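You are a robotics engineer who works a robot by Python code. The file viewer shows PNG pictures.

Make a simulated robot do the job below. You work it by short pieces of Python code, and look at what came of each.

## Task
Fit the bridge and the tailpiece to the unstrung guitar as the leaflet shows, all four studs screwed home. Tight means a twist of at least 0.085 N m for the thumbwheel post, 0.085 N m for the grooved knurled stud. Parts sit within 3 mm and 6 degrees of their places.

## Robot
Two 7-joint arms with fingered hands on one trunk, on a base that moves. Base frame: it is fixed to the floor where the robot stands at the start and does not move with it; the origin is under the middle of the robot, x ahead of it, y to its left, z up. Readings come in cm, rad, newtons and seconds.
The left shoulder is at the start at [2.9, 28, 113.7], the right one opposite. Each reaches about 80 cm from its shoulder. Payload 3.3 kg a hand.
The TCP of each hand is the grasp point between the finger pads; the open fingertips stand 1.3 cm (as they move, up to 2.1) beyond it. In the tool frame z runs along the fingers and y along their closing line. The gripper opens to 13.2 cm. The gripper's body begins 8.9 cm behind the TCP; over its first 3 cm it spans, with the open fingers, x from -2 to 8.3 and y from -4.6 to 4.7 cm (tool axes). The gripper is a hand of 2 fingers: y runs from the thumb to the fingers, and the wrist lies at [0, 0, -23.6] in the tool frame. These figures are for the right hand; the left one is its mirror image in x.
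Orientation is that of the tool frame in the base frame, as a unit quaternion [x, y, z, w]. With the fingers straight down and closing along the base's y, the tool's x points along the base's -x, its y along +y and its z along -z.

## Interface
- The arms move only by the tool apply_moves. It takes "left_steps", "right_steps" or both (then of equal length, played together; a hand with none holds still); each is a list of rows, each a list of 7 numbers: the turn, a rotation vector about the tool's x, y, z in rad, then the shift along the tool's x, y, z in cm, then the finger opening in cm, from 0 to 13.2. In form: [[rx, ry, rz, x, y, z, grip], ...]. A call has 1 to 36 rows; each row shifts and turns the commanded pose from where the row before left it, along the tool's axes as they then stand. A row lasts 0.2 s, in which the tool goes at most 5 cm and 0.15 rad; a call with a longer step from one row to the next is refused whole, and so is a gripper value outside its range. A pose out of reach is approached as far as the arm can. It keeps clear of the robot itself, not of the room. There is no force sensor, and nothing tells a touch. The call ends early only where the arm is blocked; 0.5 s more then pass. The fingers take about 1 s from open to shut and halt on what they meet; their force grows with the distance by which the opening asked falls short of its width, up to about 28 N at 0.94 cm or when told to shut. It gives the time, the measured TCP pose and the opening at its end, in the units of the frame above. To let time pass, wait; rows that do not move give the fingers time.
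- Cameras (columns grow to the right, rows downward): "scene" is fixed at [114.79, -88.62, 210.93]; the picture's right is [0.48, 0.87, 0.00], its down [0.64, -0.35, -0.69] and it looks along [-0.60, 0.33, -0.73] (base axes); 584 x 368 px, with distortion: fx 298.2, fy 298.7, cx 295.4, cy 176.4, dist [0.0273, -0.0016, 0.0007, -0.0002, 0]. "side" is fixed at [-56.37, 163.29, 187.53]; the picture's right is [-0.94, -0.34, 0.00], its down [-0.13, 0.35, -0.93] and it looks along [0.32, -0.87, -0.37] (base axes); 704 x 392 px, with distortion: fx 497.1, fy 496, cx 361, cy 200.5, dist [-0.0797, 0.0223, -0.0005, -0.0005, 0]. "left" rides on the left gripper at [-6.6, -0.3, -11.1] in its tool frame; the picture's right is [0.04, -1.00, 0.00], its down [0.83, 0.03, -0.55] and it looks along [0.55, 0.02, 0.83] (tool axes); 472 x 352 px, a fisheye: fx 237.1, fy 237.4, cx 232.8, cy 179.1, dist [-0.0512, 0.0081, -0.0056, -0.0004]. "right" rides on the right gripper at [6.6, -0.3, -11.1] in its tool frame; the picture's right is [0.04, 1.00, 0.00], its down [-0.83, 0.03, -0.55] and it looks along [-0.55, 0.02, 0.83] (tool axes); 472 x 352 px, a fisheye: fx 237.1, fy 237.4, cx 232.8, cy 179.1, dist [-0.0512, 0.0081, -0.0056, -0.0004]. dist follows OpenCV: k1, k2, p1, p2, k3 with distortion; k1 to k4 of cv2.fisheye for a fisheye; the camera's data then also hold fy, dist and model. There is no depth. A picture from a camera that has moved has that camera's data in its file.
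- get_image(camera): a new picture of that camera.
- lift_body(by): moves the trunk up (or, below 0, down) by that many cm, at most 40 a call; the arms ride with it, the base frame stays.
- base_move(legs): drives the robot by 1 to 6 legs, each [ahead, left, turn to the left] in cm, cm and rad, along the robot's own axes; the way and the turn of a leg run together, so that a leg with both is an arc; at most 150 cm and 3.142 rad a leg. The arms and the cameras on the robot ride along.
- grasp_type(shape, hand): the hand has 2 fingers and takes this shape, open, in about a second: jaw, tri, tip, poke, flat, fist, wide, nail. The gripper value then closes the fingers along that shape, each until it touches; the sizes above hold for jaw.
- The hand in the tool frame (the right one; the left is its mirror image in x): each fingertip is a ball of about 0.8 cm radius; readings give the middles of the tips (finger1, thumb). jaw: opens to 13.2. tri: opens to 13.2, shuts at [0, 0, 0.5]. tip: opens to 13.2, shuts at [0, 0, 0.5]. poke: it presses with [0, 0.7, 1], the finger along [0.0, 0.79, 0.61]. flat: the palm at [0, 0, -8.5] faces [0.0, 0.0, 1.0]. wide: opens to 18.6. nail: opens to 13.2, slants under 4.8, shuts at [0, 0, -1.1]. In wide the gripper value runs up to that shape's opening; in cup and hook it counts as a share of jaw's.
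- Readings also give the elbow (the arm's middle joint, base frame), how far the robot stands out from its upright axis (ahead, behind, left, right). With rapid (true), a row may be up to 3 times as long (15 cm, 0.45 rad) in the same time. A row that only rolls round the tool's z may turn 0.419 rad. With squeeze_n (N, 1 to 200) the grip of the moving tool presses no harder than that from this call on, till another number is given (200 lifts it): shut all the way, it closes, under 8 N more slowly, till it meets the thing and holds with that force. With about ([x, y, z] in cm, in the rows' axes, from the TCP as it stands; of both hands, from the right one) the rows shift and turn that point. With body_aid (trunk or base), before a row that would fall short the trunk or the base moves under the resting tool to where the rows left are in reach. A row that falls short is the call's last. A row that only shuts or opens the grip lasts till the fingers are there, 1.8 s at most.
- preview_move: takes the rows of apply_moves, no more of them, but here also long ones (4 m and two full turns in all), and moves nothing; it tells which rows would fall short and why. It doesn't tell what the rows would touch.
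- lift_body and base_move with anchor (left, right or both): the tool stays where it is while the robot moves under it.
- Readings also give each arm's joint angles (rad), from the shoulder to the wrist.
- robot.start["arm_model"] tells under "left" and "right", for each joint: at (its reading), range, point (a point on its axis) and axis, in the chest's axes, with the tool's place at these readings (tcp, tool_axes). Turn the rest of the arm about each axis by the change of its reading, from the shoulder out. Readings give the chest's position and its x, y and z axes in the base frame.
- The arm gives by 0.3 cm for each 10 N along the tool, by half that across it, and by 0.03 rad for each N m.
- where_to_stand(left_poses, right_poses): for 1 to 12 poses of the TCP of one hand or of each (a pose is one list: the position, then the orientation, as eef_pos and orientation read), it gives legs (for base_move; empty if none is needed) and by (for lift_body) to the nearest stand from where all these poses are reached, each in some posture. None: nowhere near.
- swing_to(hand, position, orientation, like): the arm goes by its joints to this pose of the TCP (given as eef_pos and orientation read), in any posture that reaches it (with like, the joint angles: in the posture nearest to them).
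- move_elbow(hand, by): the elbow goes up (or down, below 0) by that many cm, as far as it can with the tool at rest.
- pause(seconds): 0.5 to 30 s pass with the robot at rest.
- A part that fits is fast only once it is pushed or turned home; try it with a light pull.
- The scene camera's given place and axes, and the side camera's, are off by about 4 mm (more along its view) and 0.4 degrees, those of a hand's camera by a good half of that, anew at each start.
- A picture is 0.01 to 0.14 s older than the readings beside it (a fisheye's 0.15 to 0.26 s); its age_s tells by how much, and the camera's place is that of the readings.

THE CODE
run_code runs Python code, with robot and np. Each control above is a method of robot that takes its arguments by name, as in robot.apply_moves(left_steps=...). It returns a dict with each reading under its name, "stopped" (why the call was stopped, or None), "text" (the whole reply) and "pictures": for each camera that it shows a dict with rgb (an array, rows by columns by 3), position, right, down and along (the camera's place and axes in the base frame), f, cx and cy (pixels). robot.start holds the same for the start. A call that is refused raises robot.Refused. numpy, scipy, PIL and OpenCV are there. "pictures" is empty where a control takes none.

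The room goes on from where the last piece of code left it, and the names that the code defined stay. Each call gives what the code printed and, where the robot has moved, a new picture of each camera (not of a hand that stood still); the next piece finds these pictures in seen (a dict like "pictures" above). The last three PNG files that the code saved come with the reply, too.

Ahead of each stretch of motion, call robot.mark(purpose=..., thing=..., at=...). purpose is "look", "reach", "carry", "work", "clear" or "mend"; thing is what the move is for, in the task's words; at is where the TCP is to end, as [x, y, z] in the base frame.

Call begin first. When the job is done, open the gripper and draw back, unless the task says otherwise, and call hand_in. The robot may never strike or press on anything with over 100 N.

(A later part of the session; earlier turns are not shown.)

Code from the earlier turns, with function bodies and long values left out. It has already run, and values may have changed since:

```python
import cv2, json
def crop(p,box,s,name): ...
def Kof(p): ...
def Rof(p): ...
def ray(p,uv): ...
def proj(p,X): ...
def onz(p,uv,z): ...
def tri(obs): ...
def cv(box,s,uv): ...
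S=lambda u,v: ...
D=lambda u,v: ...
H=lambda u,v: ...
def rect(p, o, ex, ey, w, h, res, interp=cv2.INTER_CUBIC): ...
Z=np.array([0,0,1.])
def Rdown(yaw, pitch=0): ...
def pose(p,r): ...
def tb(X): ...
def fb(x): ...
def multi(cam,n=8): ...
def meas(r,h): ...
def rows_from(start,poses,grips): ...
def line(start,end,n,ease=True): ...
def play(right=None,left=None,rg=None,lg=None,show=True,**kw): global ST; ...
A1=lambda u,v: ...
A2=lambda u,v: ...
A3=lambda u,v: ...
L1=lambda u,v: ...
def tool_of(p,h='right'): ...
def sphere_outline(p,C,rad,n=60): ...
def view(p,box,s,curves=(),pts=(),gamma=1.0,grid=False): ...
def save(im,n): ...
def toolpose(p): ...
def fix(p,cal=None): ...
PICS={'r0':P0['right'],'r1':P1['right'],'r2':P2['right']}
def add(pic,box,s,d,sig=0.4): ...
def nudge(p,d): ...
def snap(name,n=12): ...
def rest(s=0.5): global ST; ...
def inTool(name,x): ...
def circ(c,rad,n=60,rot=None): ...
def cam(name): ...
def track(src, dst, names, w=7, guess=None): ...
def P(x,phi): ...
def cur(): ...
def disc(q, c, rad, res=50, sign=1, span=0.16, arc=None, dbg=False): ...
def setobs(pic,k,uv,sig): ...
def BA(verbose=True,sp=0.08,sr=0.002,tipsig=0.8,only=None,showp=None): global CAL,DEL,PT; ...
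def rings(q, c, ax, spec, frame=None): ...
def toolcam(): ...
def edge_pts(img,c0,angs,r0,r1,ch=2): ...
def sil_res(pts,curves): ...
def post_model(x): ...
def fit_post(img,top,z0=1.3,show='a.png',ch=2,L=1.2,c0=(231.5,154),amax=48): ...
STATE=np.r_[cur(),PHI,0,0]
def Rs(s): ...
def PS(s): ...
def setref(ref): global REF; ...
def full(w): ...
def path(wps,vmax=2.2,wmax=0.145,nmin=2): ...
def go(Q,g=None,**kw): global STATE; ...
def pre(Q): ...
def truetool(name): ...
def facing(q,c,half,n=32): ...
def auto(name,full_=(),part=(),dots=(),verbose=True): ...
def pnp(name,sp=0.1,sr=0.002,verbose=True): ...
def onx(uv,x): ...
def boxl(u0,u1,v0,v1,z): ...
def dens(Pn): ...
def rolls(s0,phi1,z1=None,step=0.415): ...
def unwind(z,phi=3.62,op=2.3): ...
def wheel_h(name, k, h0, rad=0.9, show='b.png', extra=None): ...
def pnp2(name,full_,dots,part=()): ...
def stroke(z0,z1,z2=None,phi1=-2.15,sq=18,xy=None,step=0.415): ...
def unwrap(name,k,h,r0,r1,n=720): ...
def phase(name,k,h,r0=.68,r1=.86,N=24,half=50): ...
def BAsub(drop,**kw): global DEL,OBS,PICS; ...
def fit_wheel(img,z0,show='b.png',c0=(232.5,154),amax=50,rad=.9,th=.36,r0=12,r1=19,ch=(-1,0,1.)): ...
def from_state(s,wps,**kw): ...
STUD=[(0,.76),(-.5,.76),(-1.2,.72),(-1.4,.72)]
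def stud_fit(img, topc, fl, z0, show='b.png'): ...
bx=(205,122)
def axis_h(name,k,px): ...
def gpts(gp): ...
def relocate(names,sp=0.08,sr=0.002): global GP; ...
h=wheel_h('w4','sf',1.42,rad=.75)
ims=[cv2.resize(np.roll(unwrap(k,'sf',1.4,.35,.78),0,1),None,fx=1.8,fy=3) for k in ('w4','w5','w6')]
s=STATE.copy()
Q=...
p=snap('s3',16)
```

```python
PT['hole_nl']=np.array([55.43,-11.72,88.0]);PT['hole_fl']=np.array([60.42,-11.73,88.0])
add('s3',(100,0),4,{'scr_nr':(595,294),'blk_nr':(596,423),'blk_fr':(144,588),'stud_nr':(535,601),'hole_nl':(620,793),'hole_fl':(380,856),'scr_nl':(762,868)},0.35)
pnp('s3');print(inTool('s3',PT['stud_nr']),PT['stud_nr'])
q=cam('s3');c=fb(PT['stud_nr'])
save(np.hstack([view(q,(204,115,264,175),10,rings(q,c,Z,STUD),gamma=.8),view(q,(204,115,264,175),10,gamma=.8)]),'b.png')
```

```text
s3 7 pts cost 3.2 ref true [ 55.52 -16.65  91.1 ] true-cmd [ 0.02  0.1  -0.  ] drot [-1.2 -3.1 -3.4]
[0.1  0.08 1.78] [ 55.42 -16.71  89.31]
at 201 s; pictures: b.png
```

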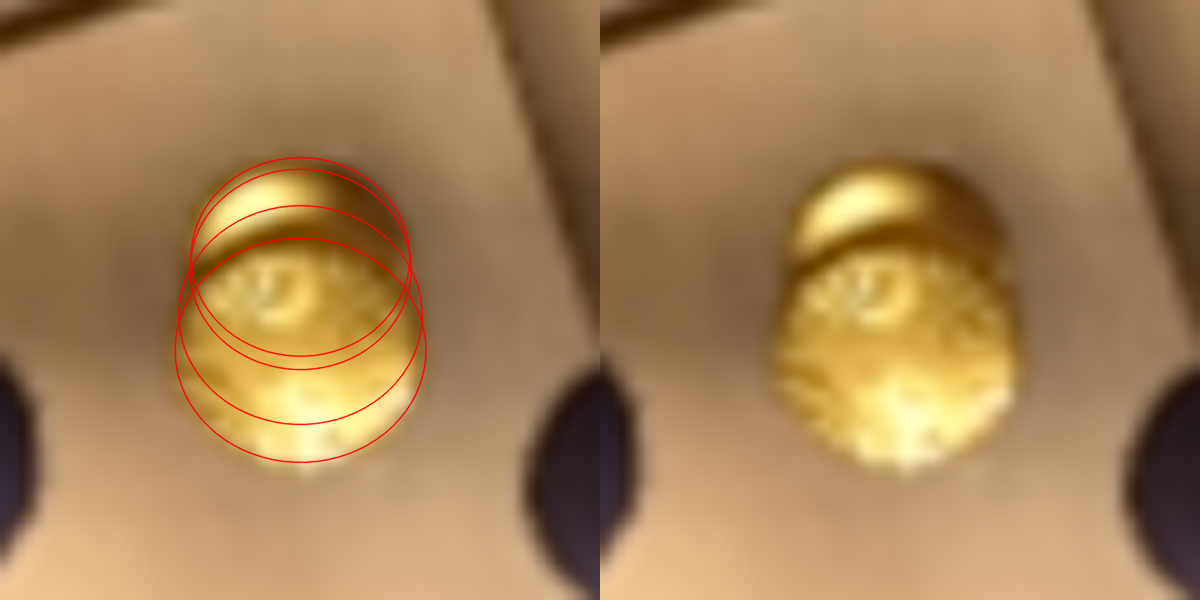

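```python
tg=(55.37,-16.83,89.36)
Q=list(path([(tg[0],tg[1],90.3),tg],vmax=0.9))
n=len(Q);Q+=[Q[-1]]*3
r=go(Q,g=[2.6]*(n-1)+[2.25,1.9,1.5,0.0],squeeze_n=10);rest()
p=snap('s4',16)
save(np.hstack([view(PICS['s2'],(205,122,261,182),10,gamma=.6),view(p,(205,122,261,182),10,gamma=.6)]),'a.png')
```

```text
right t 203.4 cmd [ 55.37 -16.83  89.36] meas [ 55.33 -16.59  89.32] drot [-1. -3. -6.] open 1.87 tips [[-0.04, 1.18, 0.28], [0.09, -1.39, 0.26]] j [2.203, 0.211, -1.943, 2.278, -1.026, 0.283, 0.845]
rest t 203.9 meas [ 55.33 -16.59  89.32] -cmd [-0.04  0.24 -0.04] open 1.87 tips [[-0.04, 1.18, 0.28], [0.09, -1.39, 0.26]] j7 0.845
s4 tool [ 55.46 -16.69  89.27] -cmd [ 0.09  0.14 -0.09] drot [-0.2 -3.3 -2.6]
at 204 s; pictures: scene, right, side, a.png
```

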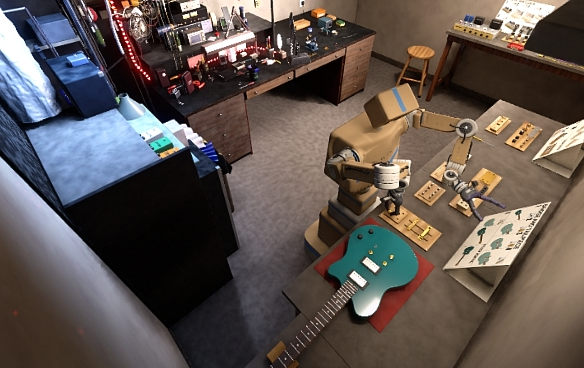

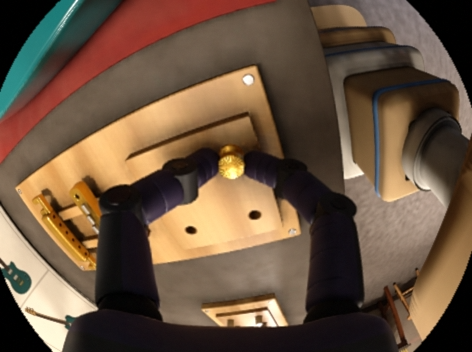

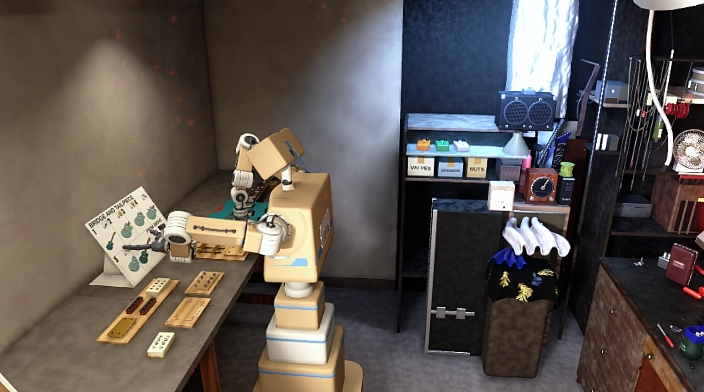

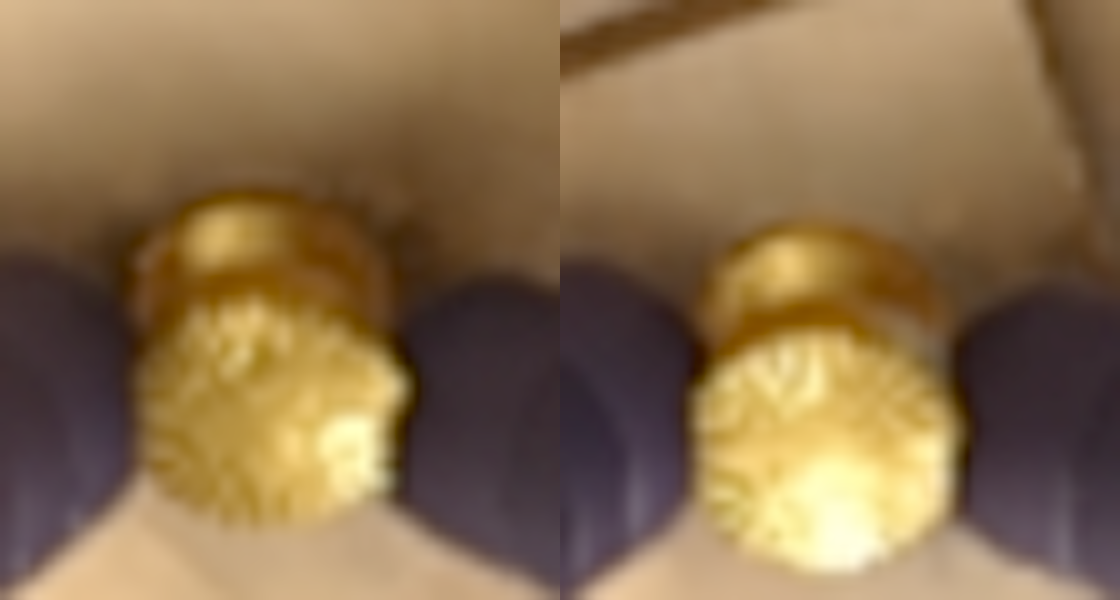

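```python
robot.mark(purpose="carry",thing="grooved knurled stud",at=[float(a) for a in fb([62.97,-38.72,92.8])])
s=STATE.copy()
Q=path([(s[0],s[1],s[2]+1.0,s[3]),(s[0],s[1],s[2]+2.0,s[3]+.03),(s[0]+0.5,s[1]-1.2,94.2,s[3]+.35),(58,-23,96.0,2.0),(62.3,-36.6,95.8,3.4),(63.08,-38.72,94.3,3.72)],vmax=3.0)
print(len(Q))
r=go(Q);rest()
p=snap('h6',24)
save(view(p,(100,0,400,240),4,gamma=.8),'a.png')
save(np.hstack([view(PICS[k],(205,122,261,182),10,gamma=.6) for k in ('s4','h6')]),'b.png')
```

```text
21
right t 209.2 cmd [ 63.08 -38.72  94.3 ] meas [ 62.92 -38.61  94.27] drot [ 1. -4. -2.] open 1.85 tips [[-0.04, 1.18, 0.28], [0.09, -1.39, 0.26]] j [2.494, 0.808, -2.344, 2.061, -1.234, 0.456, -2.611]
rest t 209.7 meas [ 62.92 -38.62  94.28] -cmd [-0.16  0.1  -0.02] open 1.85 tips [[-0.04, 1.18, 0.28], [0.09, -1.39, 0.26]] j7 -2.611
h6 tool [ 63.09 -38.67  94.37] -cmd [0.01 0.05 0.07] drot [ 1.7 -4.4 -5.2]
at 210 s; pictures: scene, right, side, a.png, b.png
```

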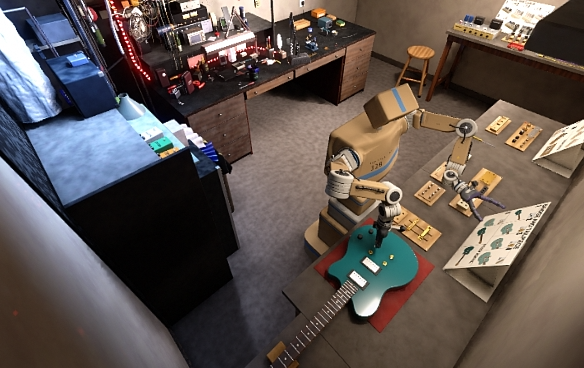

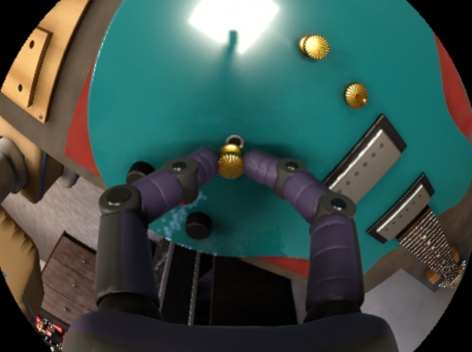

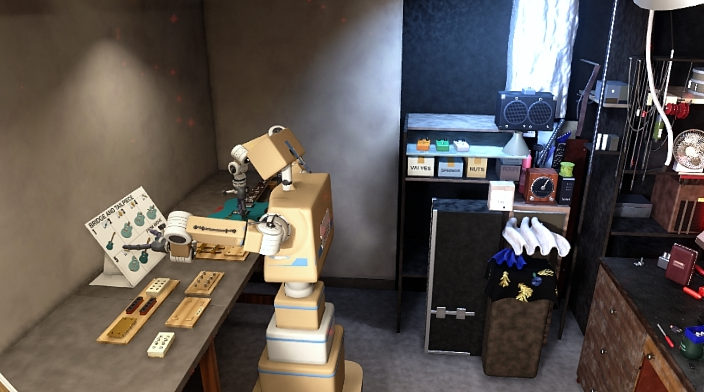

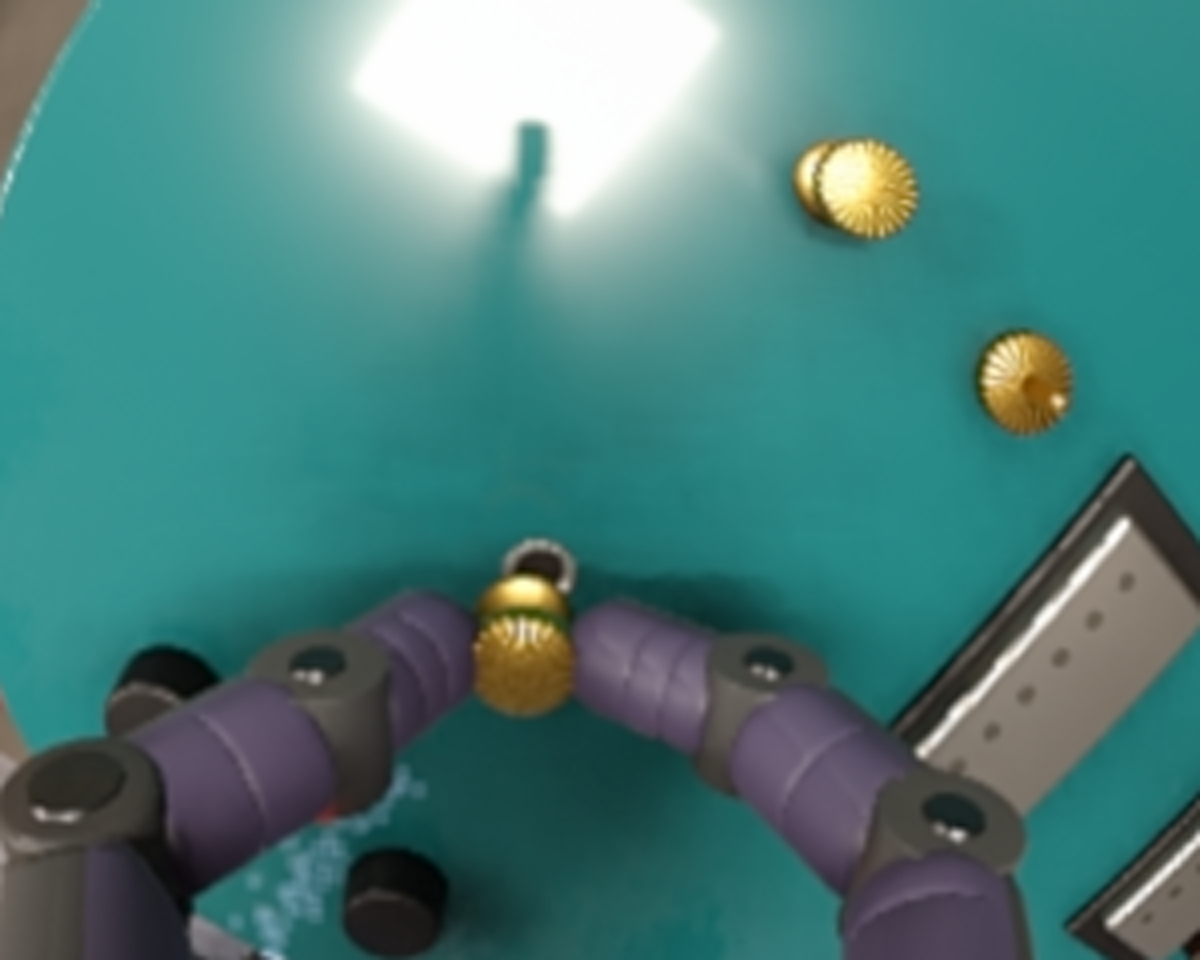

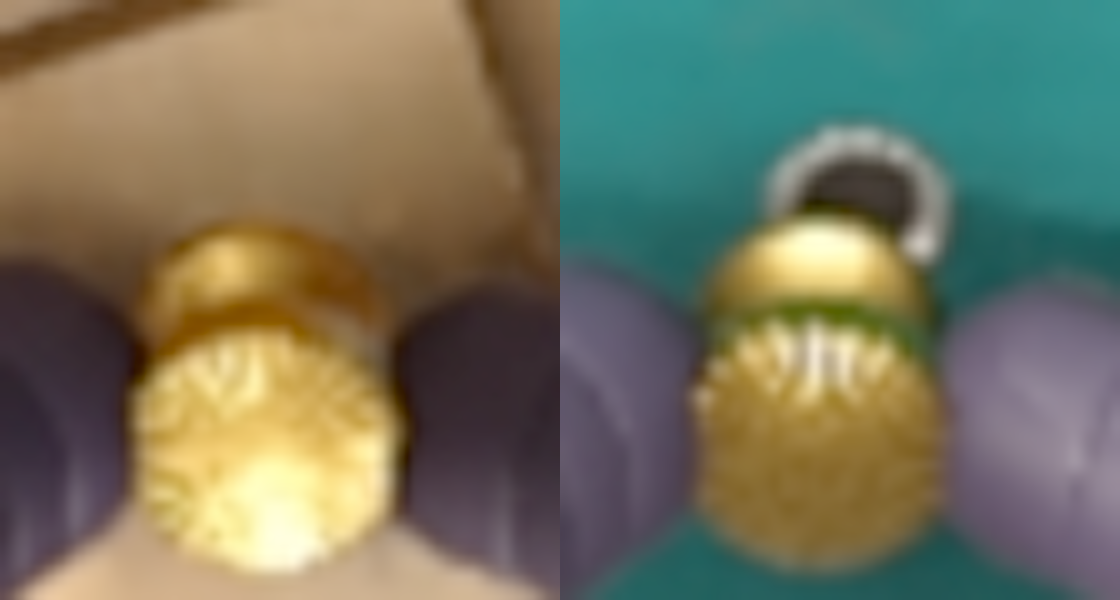

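```python
auto('h6',[],['sn'],['d1','d2','d3','d4','d5'])
add('h6',(100,0),4,{'hf':(868,188),'wf':(1028,382),'ring_f':(1130,455)},0.4)
relocate(['w3','w4','h6']);pnp('h6');print(inTool('h6',PT['sn']))
stud_fit(PICS['s4']['rgb'],cv(bx,10,(265,451)),cv(bx,10,(260,220)),-0.02,'a.png')
c_,ax_=stud_fit(PICS['h6']['rgb'],cv(bx,10,(262,449)),cv(bx,10,(256,210)),0.0)
```

```text
sn [ 0.06 -0.17  0.  ] 0.428 0.014
d1 [ 0.09 -0.24  0.  ] 0.195 0.012
d2 [ 0.07 -0.24  0.  ] 0.196 0.011
d3 [ 0.07 -0.23  0.  ] 0.202 0.008
d4 [ 0.06 -0.21  0.  ] 0.195 0.013
d5 [ 0.06 -0.21  0.  ] 0.191 0.012
guitar shift [-0.72  0.09] turn deg 1.84 cost 26.1 {'pf': [70.91, -43.03, 90.91], 'pn': [63.53, -43.23, 90.92], 'sf': [71.17, -38.54, 90.93], 'sn': [63.0, -38.77, 90.93]}
h6 9 pts cost 8.3 ref true [ 63.03 -38.57  94.3 ] true-cmd [-0.05  0.15  0.  ] drot [ 1.6 -2.8 -3.9]
[-0.15  0.15  3.38]
head top [-0.03 -0.06 -0.02] tilt deg [-0.09 -1.58] tip [-0.03 -0.12  2.18]
head top [-0.03 -0.08  0.  ] tilt deg [ 2.99 -2.01] tip [ 0.08 -0.15  2.2 ]
at 210 s; pictures: a.png, b.png
```

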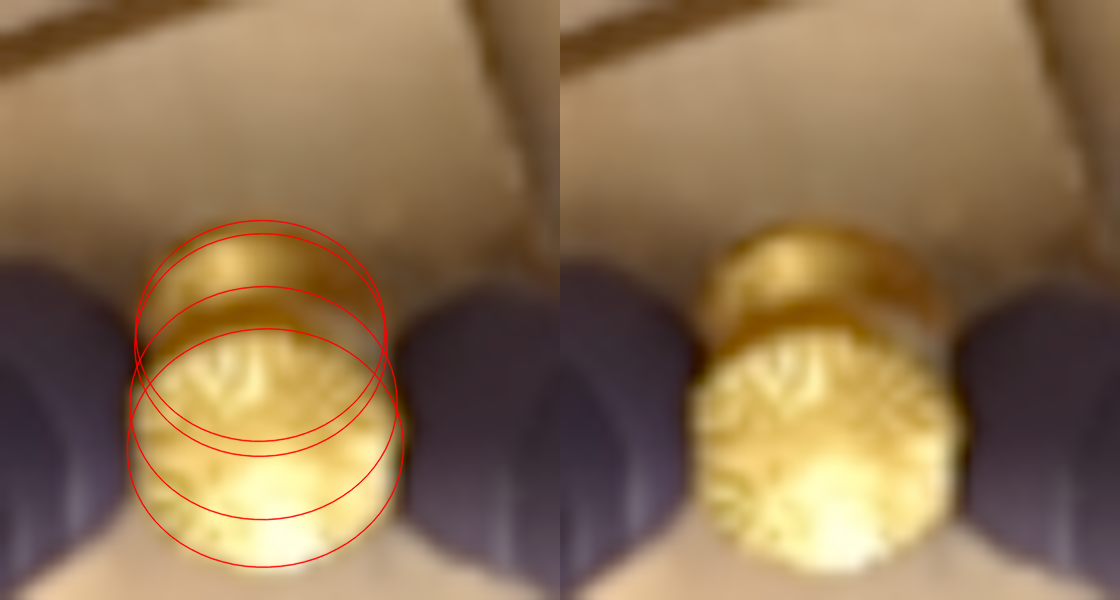

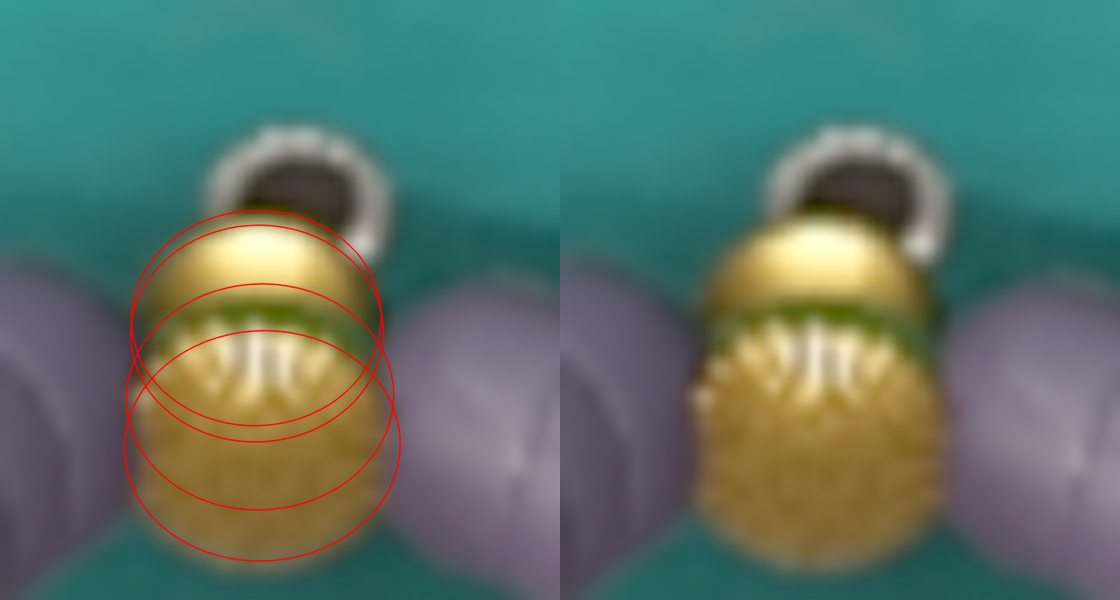

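```python
setref([0.05,-0.14,2.15])
Q=path([(63.05,-38.95,91.3,3.95)],vmax=0.5)
r=go(Q);rest()
p=snap('h7',16);auto('h7',[],[],['d1','d2','d3','d4','d5','d6'])
save(view(p,(100,0,420,240),3.75,gamma=.8),'a.png')
save(np.hstack([view(PICS[k],(205,122,261,182),10,gamma=.6) for k in ('h6','h7')]),'b.png')
def auto_gold(name,ks):
    q=fix(PICS[name]);img=q['rgb'].astype(float)
    qq=dict(q);qq['rgb']=np.repeat(np.clip(128+img[...,0]-img[...,2],0,255).astype(np.uint8)[...,None],3,2)
    for k in ks:
        rad=.9 if k[0]=='w' else .75
        px,c,r2,e=disc(qq,PT[k],rad,sign=-1,arc=facing(q,PT[k],np.radians(105),40)+np.pi,span=0.14)
        print(k,c-PT[k],round(r2,3),round(e,3))
        if e<0.045 and abs(r2-rad)<0.05: setobs(name,k,px,0.35)
auto_gold('h7',['hf','wf']);pnp('h7');print(PT['sn'])
```

```text
right t 211.0 cmd [ 63.12 -39.08  93.45] meas [ 62.96 -38.97  93.33] drot [ 2. -1. -6.] open 1.85 tips [[-0.04, 1.18, 0.28], [0.09, -1.39, 0.26]] j [2.478, 0.817, -2.363, 2.061, -1.216, 0.431, -2.848]
rest t 211.5 meas [ 62.94 -38.93  93.34] -cmd [-0.18  0.16 -0.11] open 1.85 tips [[-0.04, 1.18, 0.28], [0.09, -1.39, 0.26]] j7 -2.85
h7 tool [ 62.99 -39.03  93.34] -cmd [-0.13  0.05 -0.11] drot [ 1.1 -0.7 -7.2]
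d1 [-0.14 -0.07  0.  ] 0.196 0.016
d2 [-0.15 -0.07  0.  ] 0.203 0.008
d3 [-0.14 -0.05  0.  ] 0.196 0.014
d4 [-0.01 -0.1   0.  ] 0.382 0.077
d5 [-0.01 -0.03  0.  ] 0.319 0.06
d6 [ 0.03 -0.29  0.  ] 0.249 0.061
hf [-0.14 -0.14  0.  ] 0.73 0.005
wf [-0.15 -0.12  0.  ] 0.879 0.047
h7 4 pts cost 2.9 ref true [ 63.05 -38.77  91.26] true-cmd [-0.    0.18 -0.04] drot [ 0.4 -0.7 -5.8]
[ 63.   -38.77  90.93]
at 211 s; pictures: scene, right, side, a.png, b.png
```

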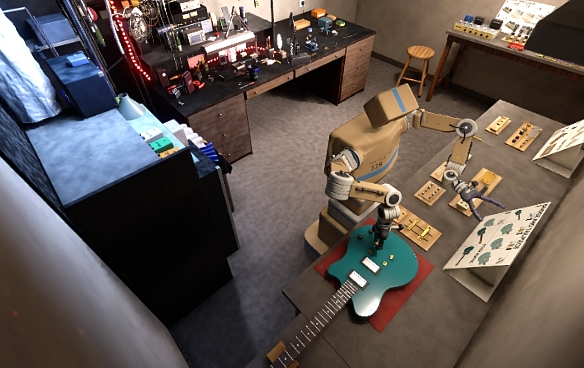

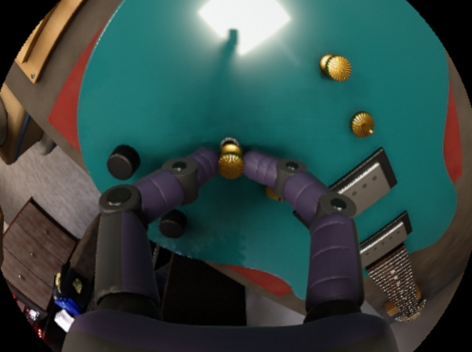

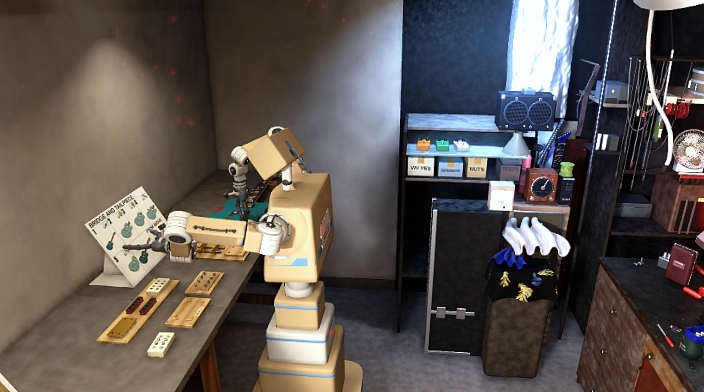

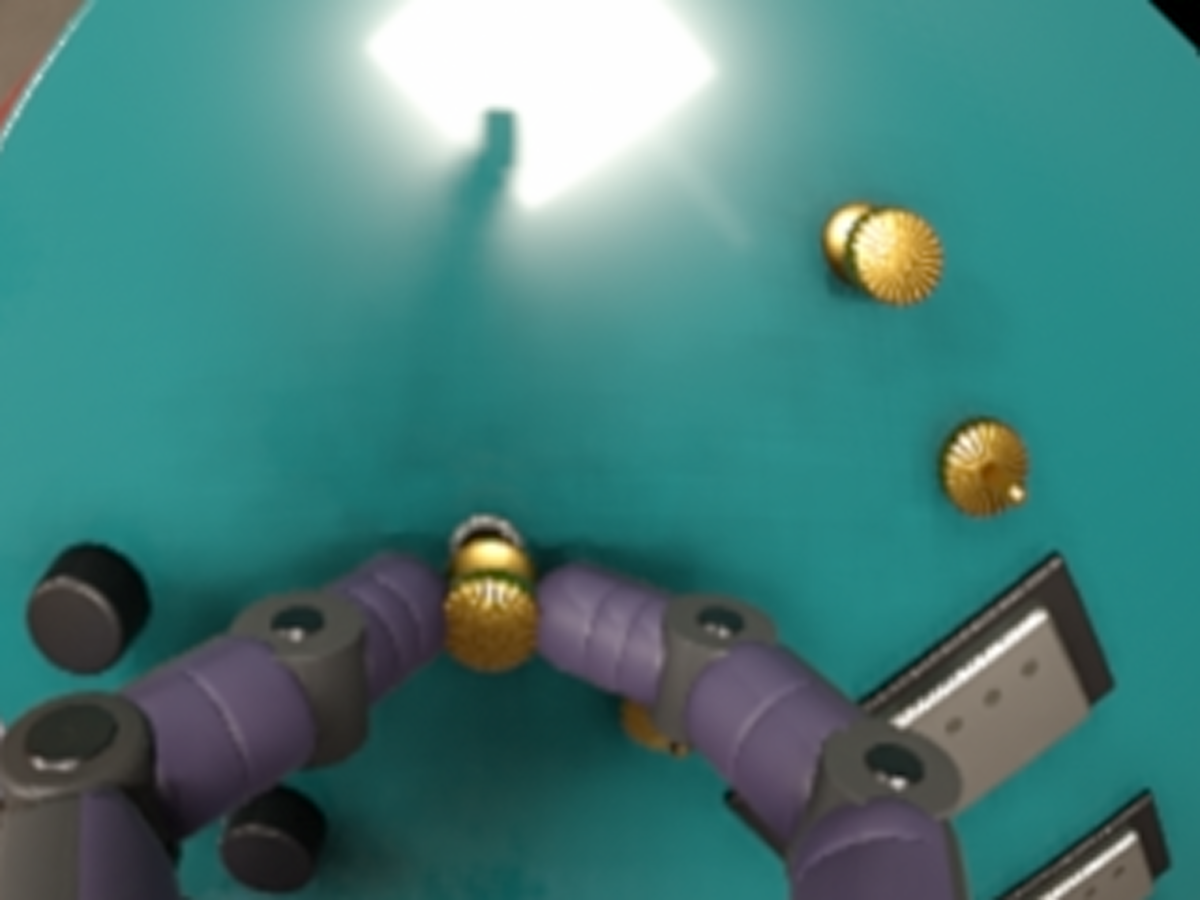

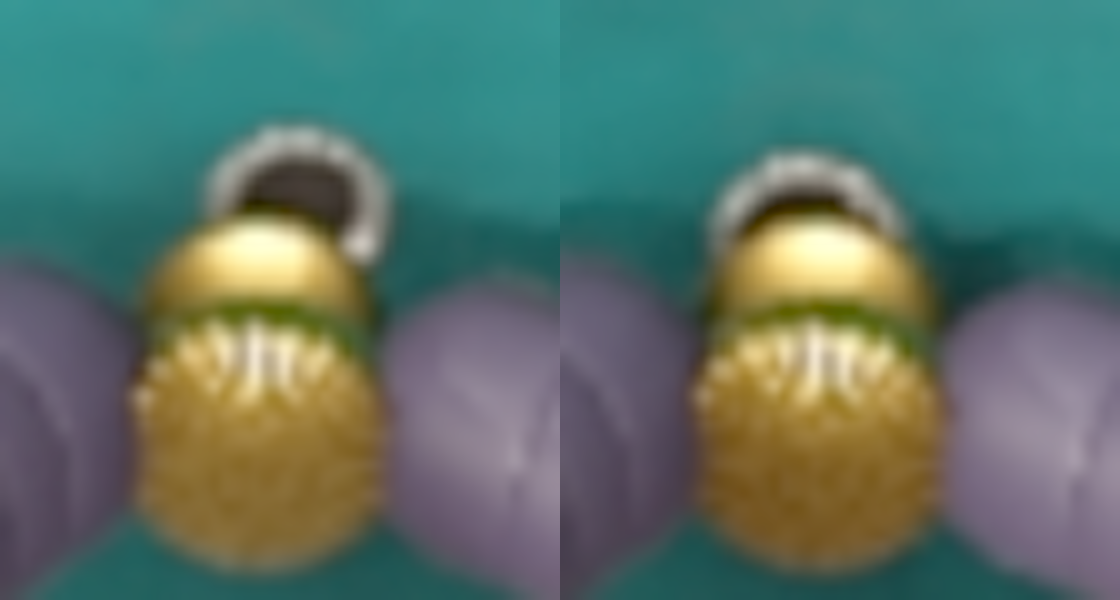

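```python
s=STATE.copy()
Q=path([(s[0]-0.05,s[1],90.95),(s[0]-0.05,s[1],90.42)],vmax=0.35)
r=go(Q);rest()
p=snap('i6',16);auto('i6',[],[],['d1','d2','d3'],verbose=False);auto_gold('i6',['hf','wf']);pnp('i6');print(PT['sn'])
save(np.hstack([view(PICS[k],(205,122,261,182),10,gamma=.6) for k in ('h7','i6')]),'b.png')
print(axis_h('i6','sn',cv(bx,10,(262,450))))
```

```text
right t 212.7 cmd [ 63.07 -39.08  92.57] meas [ 62.94 -38.93  92.63] drot [ 2. -1. -6.] open 1.82 tips [[-0.04, 1.18, 0.28], [0.09, -1.39, 0.26]] j [2.456, 0.82, -2.365, 2.065, -1.206, 0.41, -2.843]
rest t 213.2 meas [ 62.94 -38.93  92.63] -cmd [-0.13  0.16  0.06] open 1.82 tips [[-0.04, 1.18, 0.28], [0.09, -1.39, 0.26]] j7 -2.843
i6 tool [ 63.03 -38.92  92.52] -cmd [-0.04  0.16 -0.05] drot [ 3.5 -3.1 -6.7]
hf [-0.05 -0.04  0.  ] 0.727 0.004
wf [-0.07  0.01  0.  ] 0.874 0.048
i6 4 pts cost 2.8 ref true [ 62.98 -38.71  90.52] true-cmd [-0.02  0.24  0.1 ] drot [ 2.2 -3.2 -5.4]
[ 63.   -38.77  90.93]
[ 0.01 -0.01  1.86]
at 213 s; pictures: scene, right, side, b.png
```

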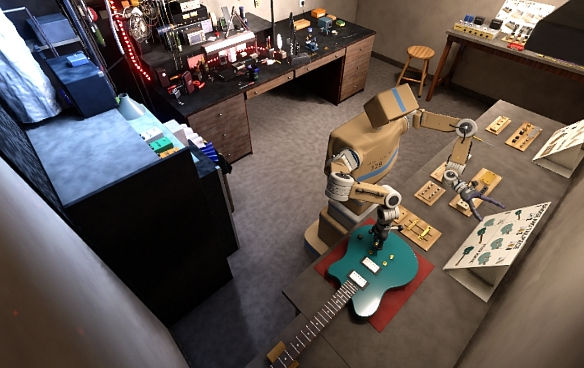

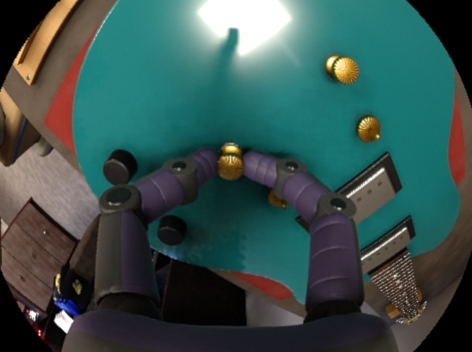

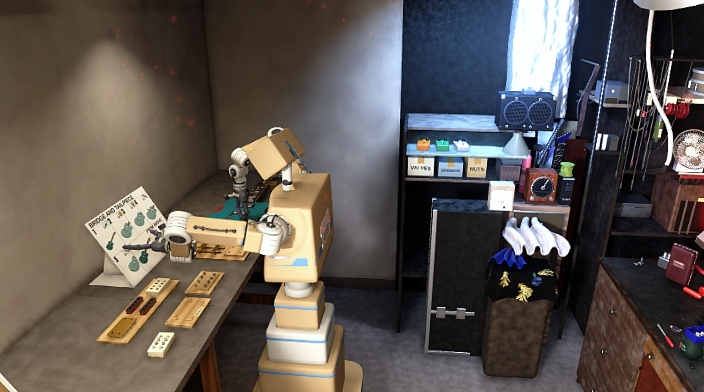

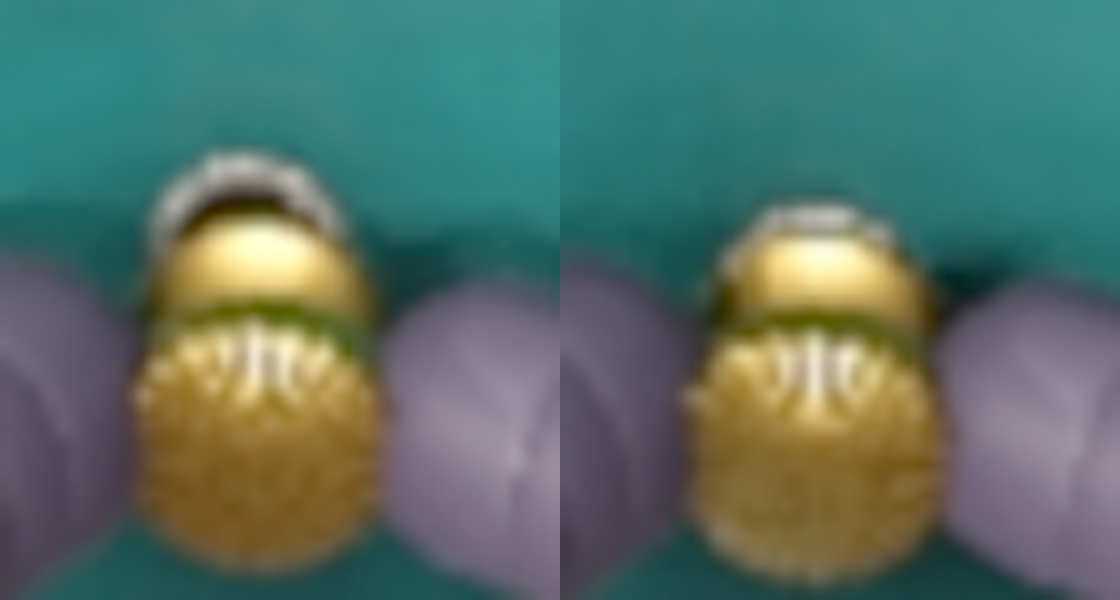

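```python
robot.mark(purpose="work",thing="grooved knurled stud",at=[float(a) for a in fb([63.0,-38.77,92.4])])
ref=inTool('i6',PT['sn']+[0,0,1.95]);print(ref);setref([ref[0],ref[1],0]);s=STATE.copy();print(s)
s[:2]=[63.04,-38.95]
Q=[s+[0,0,-.04,-.1,0,0],s+[0,0,-.08,-.25,0,0]]
Q+=rolls(Q[-1],s[3]-5.7,s[2]-0.17,step=0.36)
r=go(Q)
setref([0,0,0]);s=STATE.copy()
AX=np.array([63.04,-38.93])
Q=[s.copy(),np.r_[AX,92.6,s[3]+0.14,0,0]]
Q+=rolls(Q[-1],3.95,92.8)
r=go(Q,g=2.3);rest()
p=snap('x1',16);auto('x1',[],[],['d1','d2','d3'],verbose=False);auto_gold('x1',['hf','wf']);pnp('x1');h=wheel_h('x1','sn',1.82,rad=.75);print(phase('x1','sn',h,.55,.72),inTool('x1',PT['sn']+[0,0,h]))
q=cam('x1');c=fb(PT['sn']+[0,0,h])
save(np.hstack([view(q,(195,125,270,200),8,rings(q,c,Z,STUD),gamma=.6),view(q,(195,125,270,200),8,gamma=.6)]),'b.png')
```

```text
[ 0.03 -0.09 -0.21]
[ 63.02 -39.    92.57   3.95   0.     0.  ]
right t 217.1 cmd [ 63.12 -38.99  92.4 ] meas [ 62.93 -38.89  92.25] drot [-4. -1. -7.] open 1.78 tips [[-0.01, 1.03, 0.29], [0.09, -1.39, 0.26]] j [2.327, 0.876, -2.178, 2.053, -1.342, 0.363, 2.843]
right t 221.2 cmd [ 63.04 -38.93  92.8 ] meas [ 62.81 -38.85  92.53] drot [ 1. -4. -6.] open 2.06 tips [[-0.02, 1.36, 0.43], [-0.06, -1.63, 0.29]] j [2.445, 0.827, -2.342, 2.07, -1.222, 0.405, -2.84]
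rest t 221.7 meas [ 62.8  -38.85  92.52] -cmd [-0.24  0.08 -0.28] open 2.06 tips [[-0.02, 1.36, 0.43], [-0.06, -1.63, 0.29]] j7 -2.834
x1 tool [ 62.95 -38.79  92.59] -cmd [-0.09  0.14 -0.21] drot [  1.6  -3.1 -11.1]
hf [-0.07 -0.03  0.  ] 0.732 0.004
wf [-0.09 -0.02  0.  ] 0.878 0.046
x1 4 pts cost 1.9 ref true [ 63.01 -38.75  92.67] true-cmd [-0.03  0.18 -0.13] drot [ 0.5 -3.  -9.3]
x1 top height 1.882 side offset [-0.02  0.02] r 0.715 rms 0.011
(np.float64(-0.0031040192640915086), np.float64(12.083009488357623)) [-0.02  0.01 -0.14]
at 222 s; pictures: scene, side, b.png
```

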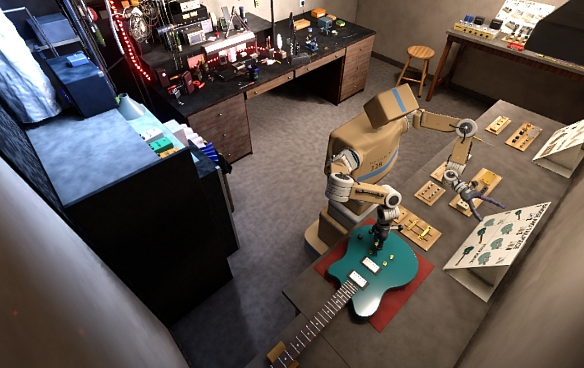

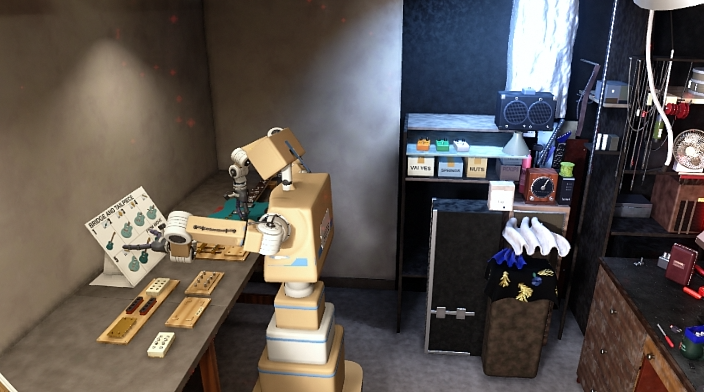

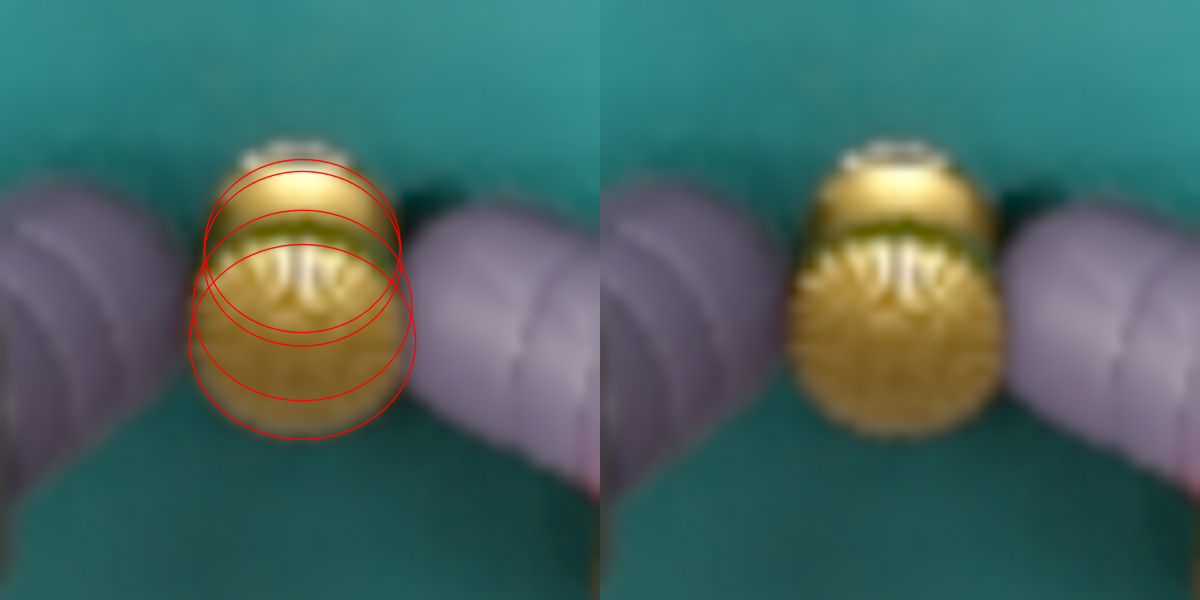

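```python
s=STATE.copy();s[2]=92.95
Q=[STATE.copy(),s,s];g=[2.9,2.9,0.0]
Rr=rolls(s,-1.82,None,0.38)
for i,a in enumerate(Rr): a[2]=np.interp(i+1,[0,2,len(Rr)],[s[2],s[2]-.17,s[2]-.3])
r=go(Q+Rr,g=g+[0.0]*len(Rr),squeeze_n=10)
unwind(92.8,phi=3.95,op=2.9);rest()
p=snap('x2',16);auto('x2',[],[],['d1','d2','d3'],verbose=False);auto_gold('x2',['hf','wf']);pnp('x2');h=wheel_h('x2','sn',1.78,rad=.75);print(phase('x2','sn',h,.55,.72),inTool('x2',PT['sn']+[0,0,h]))
q=cam('x2');c=fb(PT['sn']+[0,0,h])
save(np.hstack([view(q,(195,125,270,200),8,rings(q,c,Z,STUD),gamma=.6),view(q,(195,125,270,200),8,gamma=.6)]),'b.png')
```

```text
right t 226.9 cmd [ 63.04 -38.93  92.65] meas [ 62.82 -38.82  92.45] drot [ 3. -1. -8.] open 1.07 tips [[-0.05, 1.18, 0.59], [0.0, -1.43, 0.41]] j [2.34, 0.88, -2.183, 2.054, -1.34, 0.375, 2.911]
right t 231.0 cmd [ 63.04 -38.93  92.8 ] meas [ 62.89 -38.83  92.53] drot [ 1. -4. -6.] open 2.86 tips [[0.04, 2.19, 0.55], [-0.03, -2.27, 0.49]] j [2.445, 0.822, -2.354, 2.068, -1.21, 0.403, -2.836]
rest t 231.5 meas [ 62.9  -38.85  92.54] -cmd [-0.14  0.08 -0.26] open 2.86 tips [[0.04, 2.19, 0.55], [-0.03, -2.27, 0.49]] j7 -2.831
x2 tool [ 62.96 -38.75  92.57] -cmd [-0.08  0.18 -0.23] drot [  2.3  -2.9 -13.5]
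hf [-0.08 -0.04  0.  ] 0.733 0.005
wf [-0.1  -0.03  0.  ] 0.881 0.049
x2 3 pts cost 2.0 ref true [ 63.04 -38.71  92.62] true-cmd [-0.    0.22 -0.18] drot [  1.4  -2.9 -11.7]
x2 top height 1.7 side offset [-0.01  0.01] r 0.746 rms 0.009
(np.float64(0.0008486982093074334), np.float64(12.740063039397132)) [-0.06  0.01 -0.01]
at 232 s; pictures: scene, right, side, b.png
```

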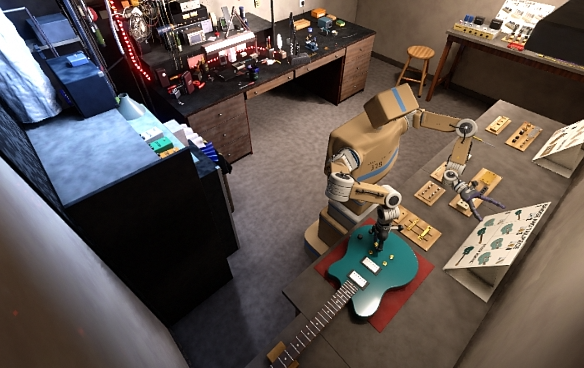

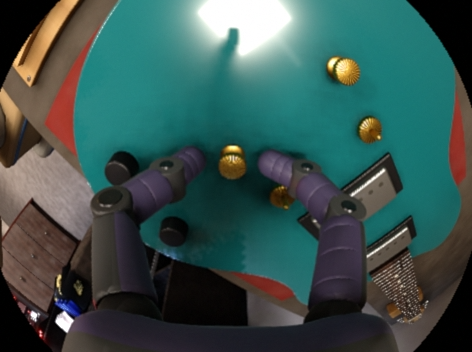

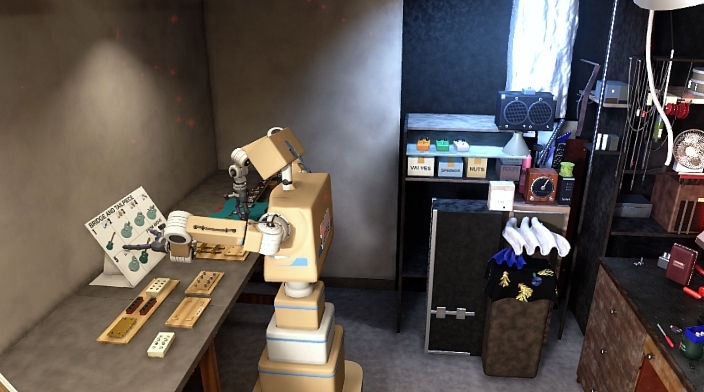

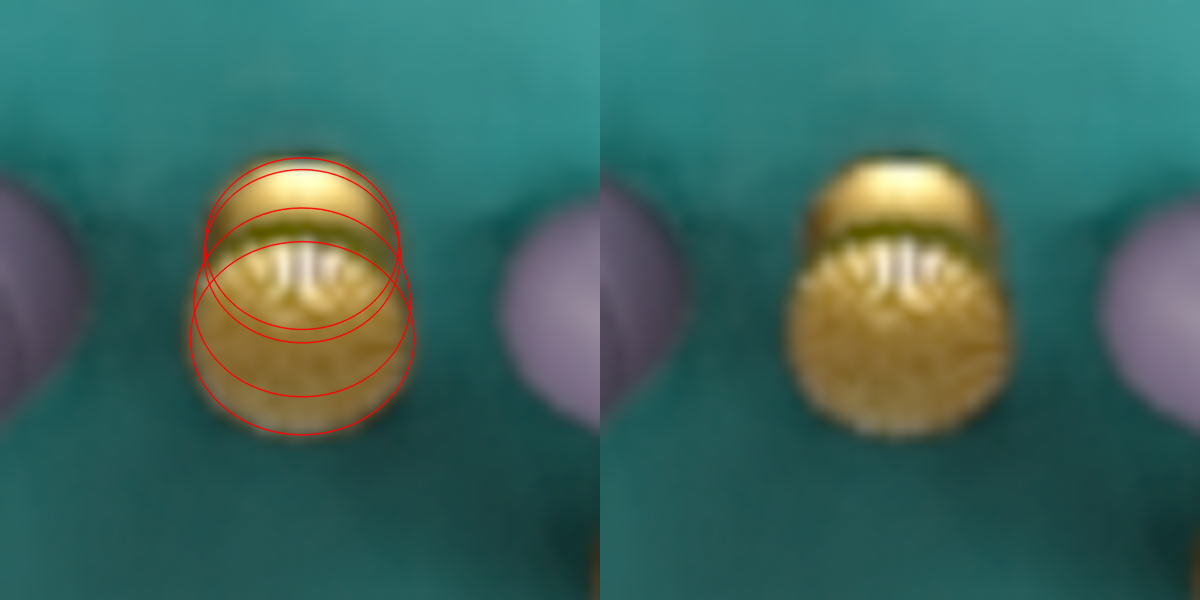

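```python
AX=np.array([63.02,-38.97])
zs=[92.86,92.73,92.62]
for i in range(2):
    stroke(zs[i],zs[i]-.04,zs[i]-.14,phi1=-1.82,sq=10,xy=AX)
    unwind(zs[i+1],phi=3.95,op=2.7)
rest()
p=snap('x3',16);auto('x3',[],[],['d1','d2','d3'],verbose=False);auto_gold('x3',['hf','wf']);pnp('x3');h=wheel_h('x3','sn',1.48,rad=.75);print(phase('x3','sn',h,.55,.72),inTool('x3',PT['sn']+[0,0,h]))
q=cam('x3');c=fb(PT['sn']+[0,0,h])
save(np.hstack([view(q,(195,125,270,200),8,rings(q,c,Z,STUD),gamma=.6),view(q,(195,125,270,200),8,gamma=.6)]),'b.png')
```

```text
right t 235.9 cmd [ 63.02 -38.97  92.72] meas [ 62.9  -38.83  92.52] drot [ 1.  3. -8.] open 1.18 tips [[0.04, 1.22, 0.52], [0.01, -1.41, 0.39]] j [2.325, 0.881, -2.159, 2.049, -1.361, 0.374, 2.908]
right t 240.0 cmd [ 63.02 -38.97  92.73] meas [ 62.91 -38.79  92.52] drot [ 6. -0. -1.] open 2.76 tips [[0.03, 2.06, 0.54], [0.0, -2.26, 0.38]] j [2.459, 0.817, -2.377, 2.07, -1.19, 0.407, -2.84]
right t 244.3 cmd [ 63.02 -38.97  92.59] meas [ 62.85 -38.88  92.29] drot [ 2.  1. -8.] open 1.1 tips [[0.05, 1.34, 0.55], [0.02, -1.29, 0.38]] j [2.328, 0.876, -2.175, 2.049, -1.346, 0.374, 2.908]
right t 248.4 cmd [ 63.02 -38.97  92.62] meas [ 62.86 -38.85  92.24] drot [ 4. -5. -6.] open 2.73 tips [[-0.06, 2.11, 0.52], [-0.04, -2.2, 0.63]] j [2.421, 0.838, -2.323, 2.068, -1.23, 0.391, -2.84]
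rest t 248.9 meas [ 62.88 -38.9   92.3 ] -cmd [-0.14  0.07 -0.32] open 2.73 tips [[-0.06, 2.11, 0.52], [-0.04, -2.2, 0.63]] j7 -2.838
x3 tool [ 62.95 -38.88  92.35] -cmd [-0.07  0.09 -0.27] drot [  3.8  -2.  -11.3]
hf [-0.09 -0.12  0.  ] 0.736 0.005
wf [-0.1  -0.12  0.  ] 0.883 0.048
x3 3 pts cost 1.8 ref true [ 63.03 -38.76  92.39] true-cmd [ 0.01  0.21 -0.23] drot [  3.  -2. -10.]
x3 top height 1.501 side offset [-0.01  0.01] r 0.74 rms 0.01
(np.float64(-0.06581724819352479), np.float64(10.973917087267546)) [-0.03 -0.02 -0.04]
at 249 s; pictures: scene, side, b.png
```

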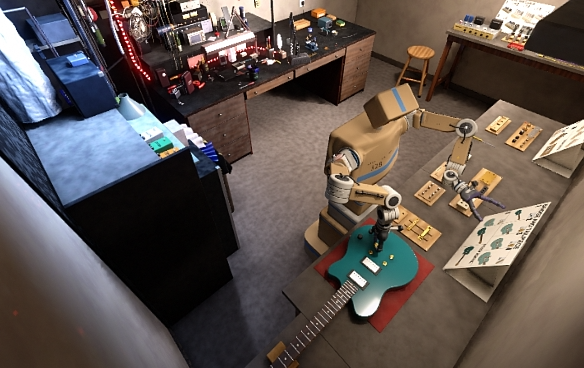

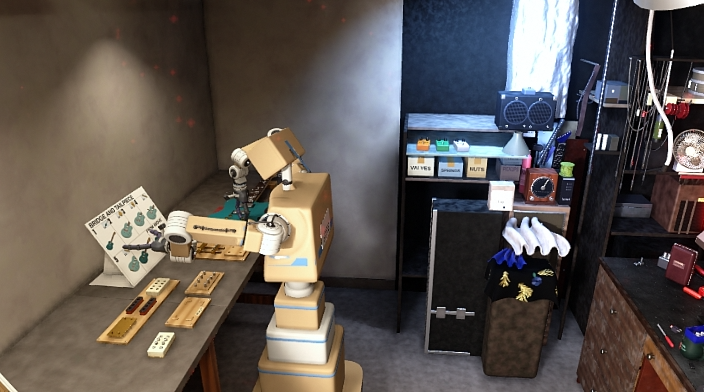

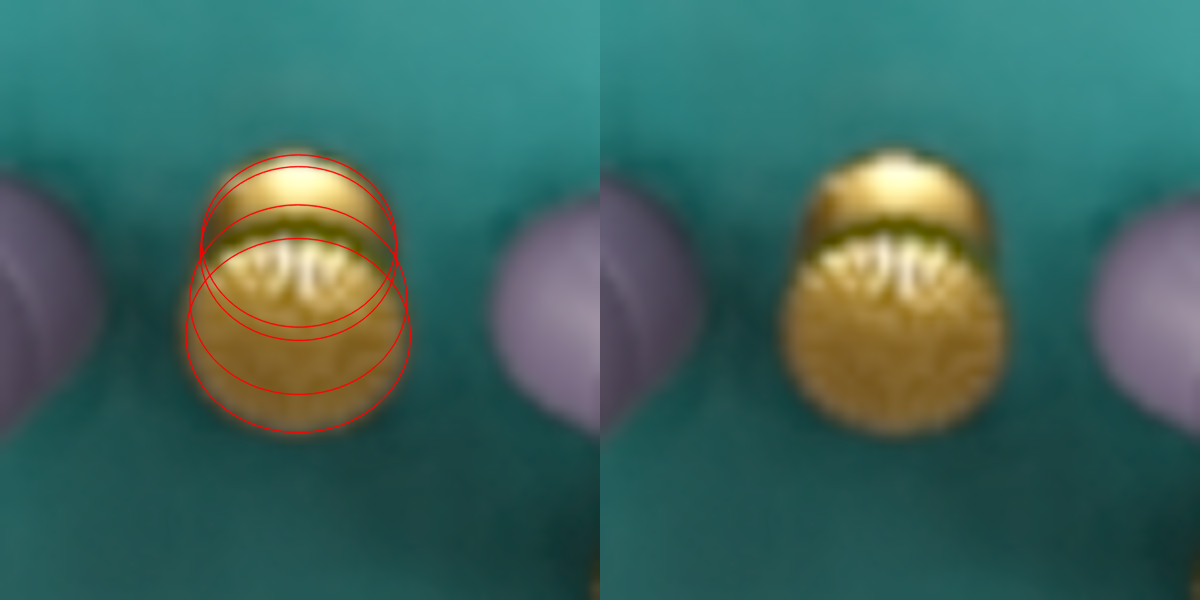

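```python
AX=np.array([63.0,-38.97])
stroke(92.78,92.72,92.62,phi1=-0.5,sq=10,xy=AX);rest()
p=snap('x4',24)
save(view(p,(60,0,420,260),3.3,gamma=.8),'a.png')
auto('x4',[],[],['d1','d2','d3','d4','d5','d6']);auto_gold('x4',['hf','wf','wn'])
```

```text
right t 252.7 cmd [ 63.   -38.97  92.62] meas [ 62.76 -38.99  92.45] drot [ -2.   1. -13.] open 1.1 tips [[-0.01, 1.31, 0.51], [-0.08, -1.32, 0.53]] j [2.342, 0.873, -2.194, 2.061, -1.332, 0.368, 1.606]
rest t 253.2 meas [ 62.79 -39.    92.46] -cmd [-0.21 -0.03 -0.16] open 1.1 tips [[-0.01, 1.31, 0.51], [0.0, -1.27, 0.41]] j7 1.597
x4 tool [ 62.78 -38.89  92.34] -cmd [-0.22  0.08 -0.28] drot [-2.9 -0.4 -9.6]
d1 [-0.24 -0.02  0.  ] 0.166 0.01
d2 [-0.28 -0.01  0.  ] 0.189 0.016
d3 [-0.23 -0.03  0.  ] 0.193 0.025
d4 [-0.22 -0.01  0.  ] 0.194 0.016
d5 [-0.18  0.01  0.  ] 0.236 0.053
d6 [-0.12 -0.01  0.  ] 0.092 0.048
hf [-0.24 -0.08  0.  ] 0.73 0.011
wf [-0.27 -0.07  0.  ] 0.881 0.023
wn [-0.08  0.43  0.  ] 1.159 0.107
at 253 s; pictures: scene, right, side, a.png
```

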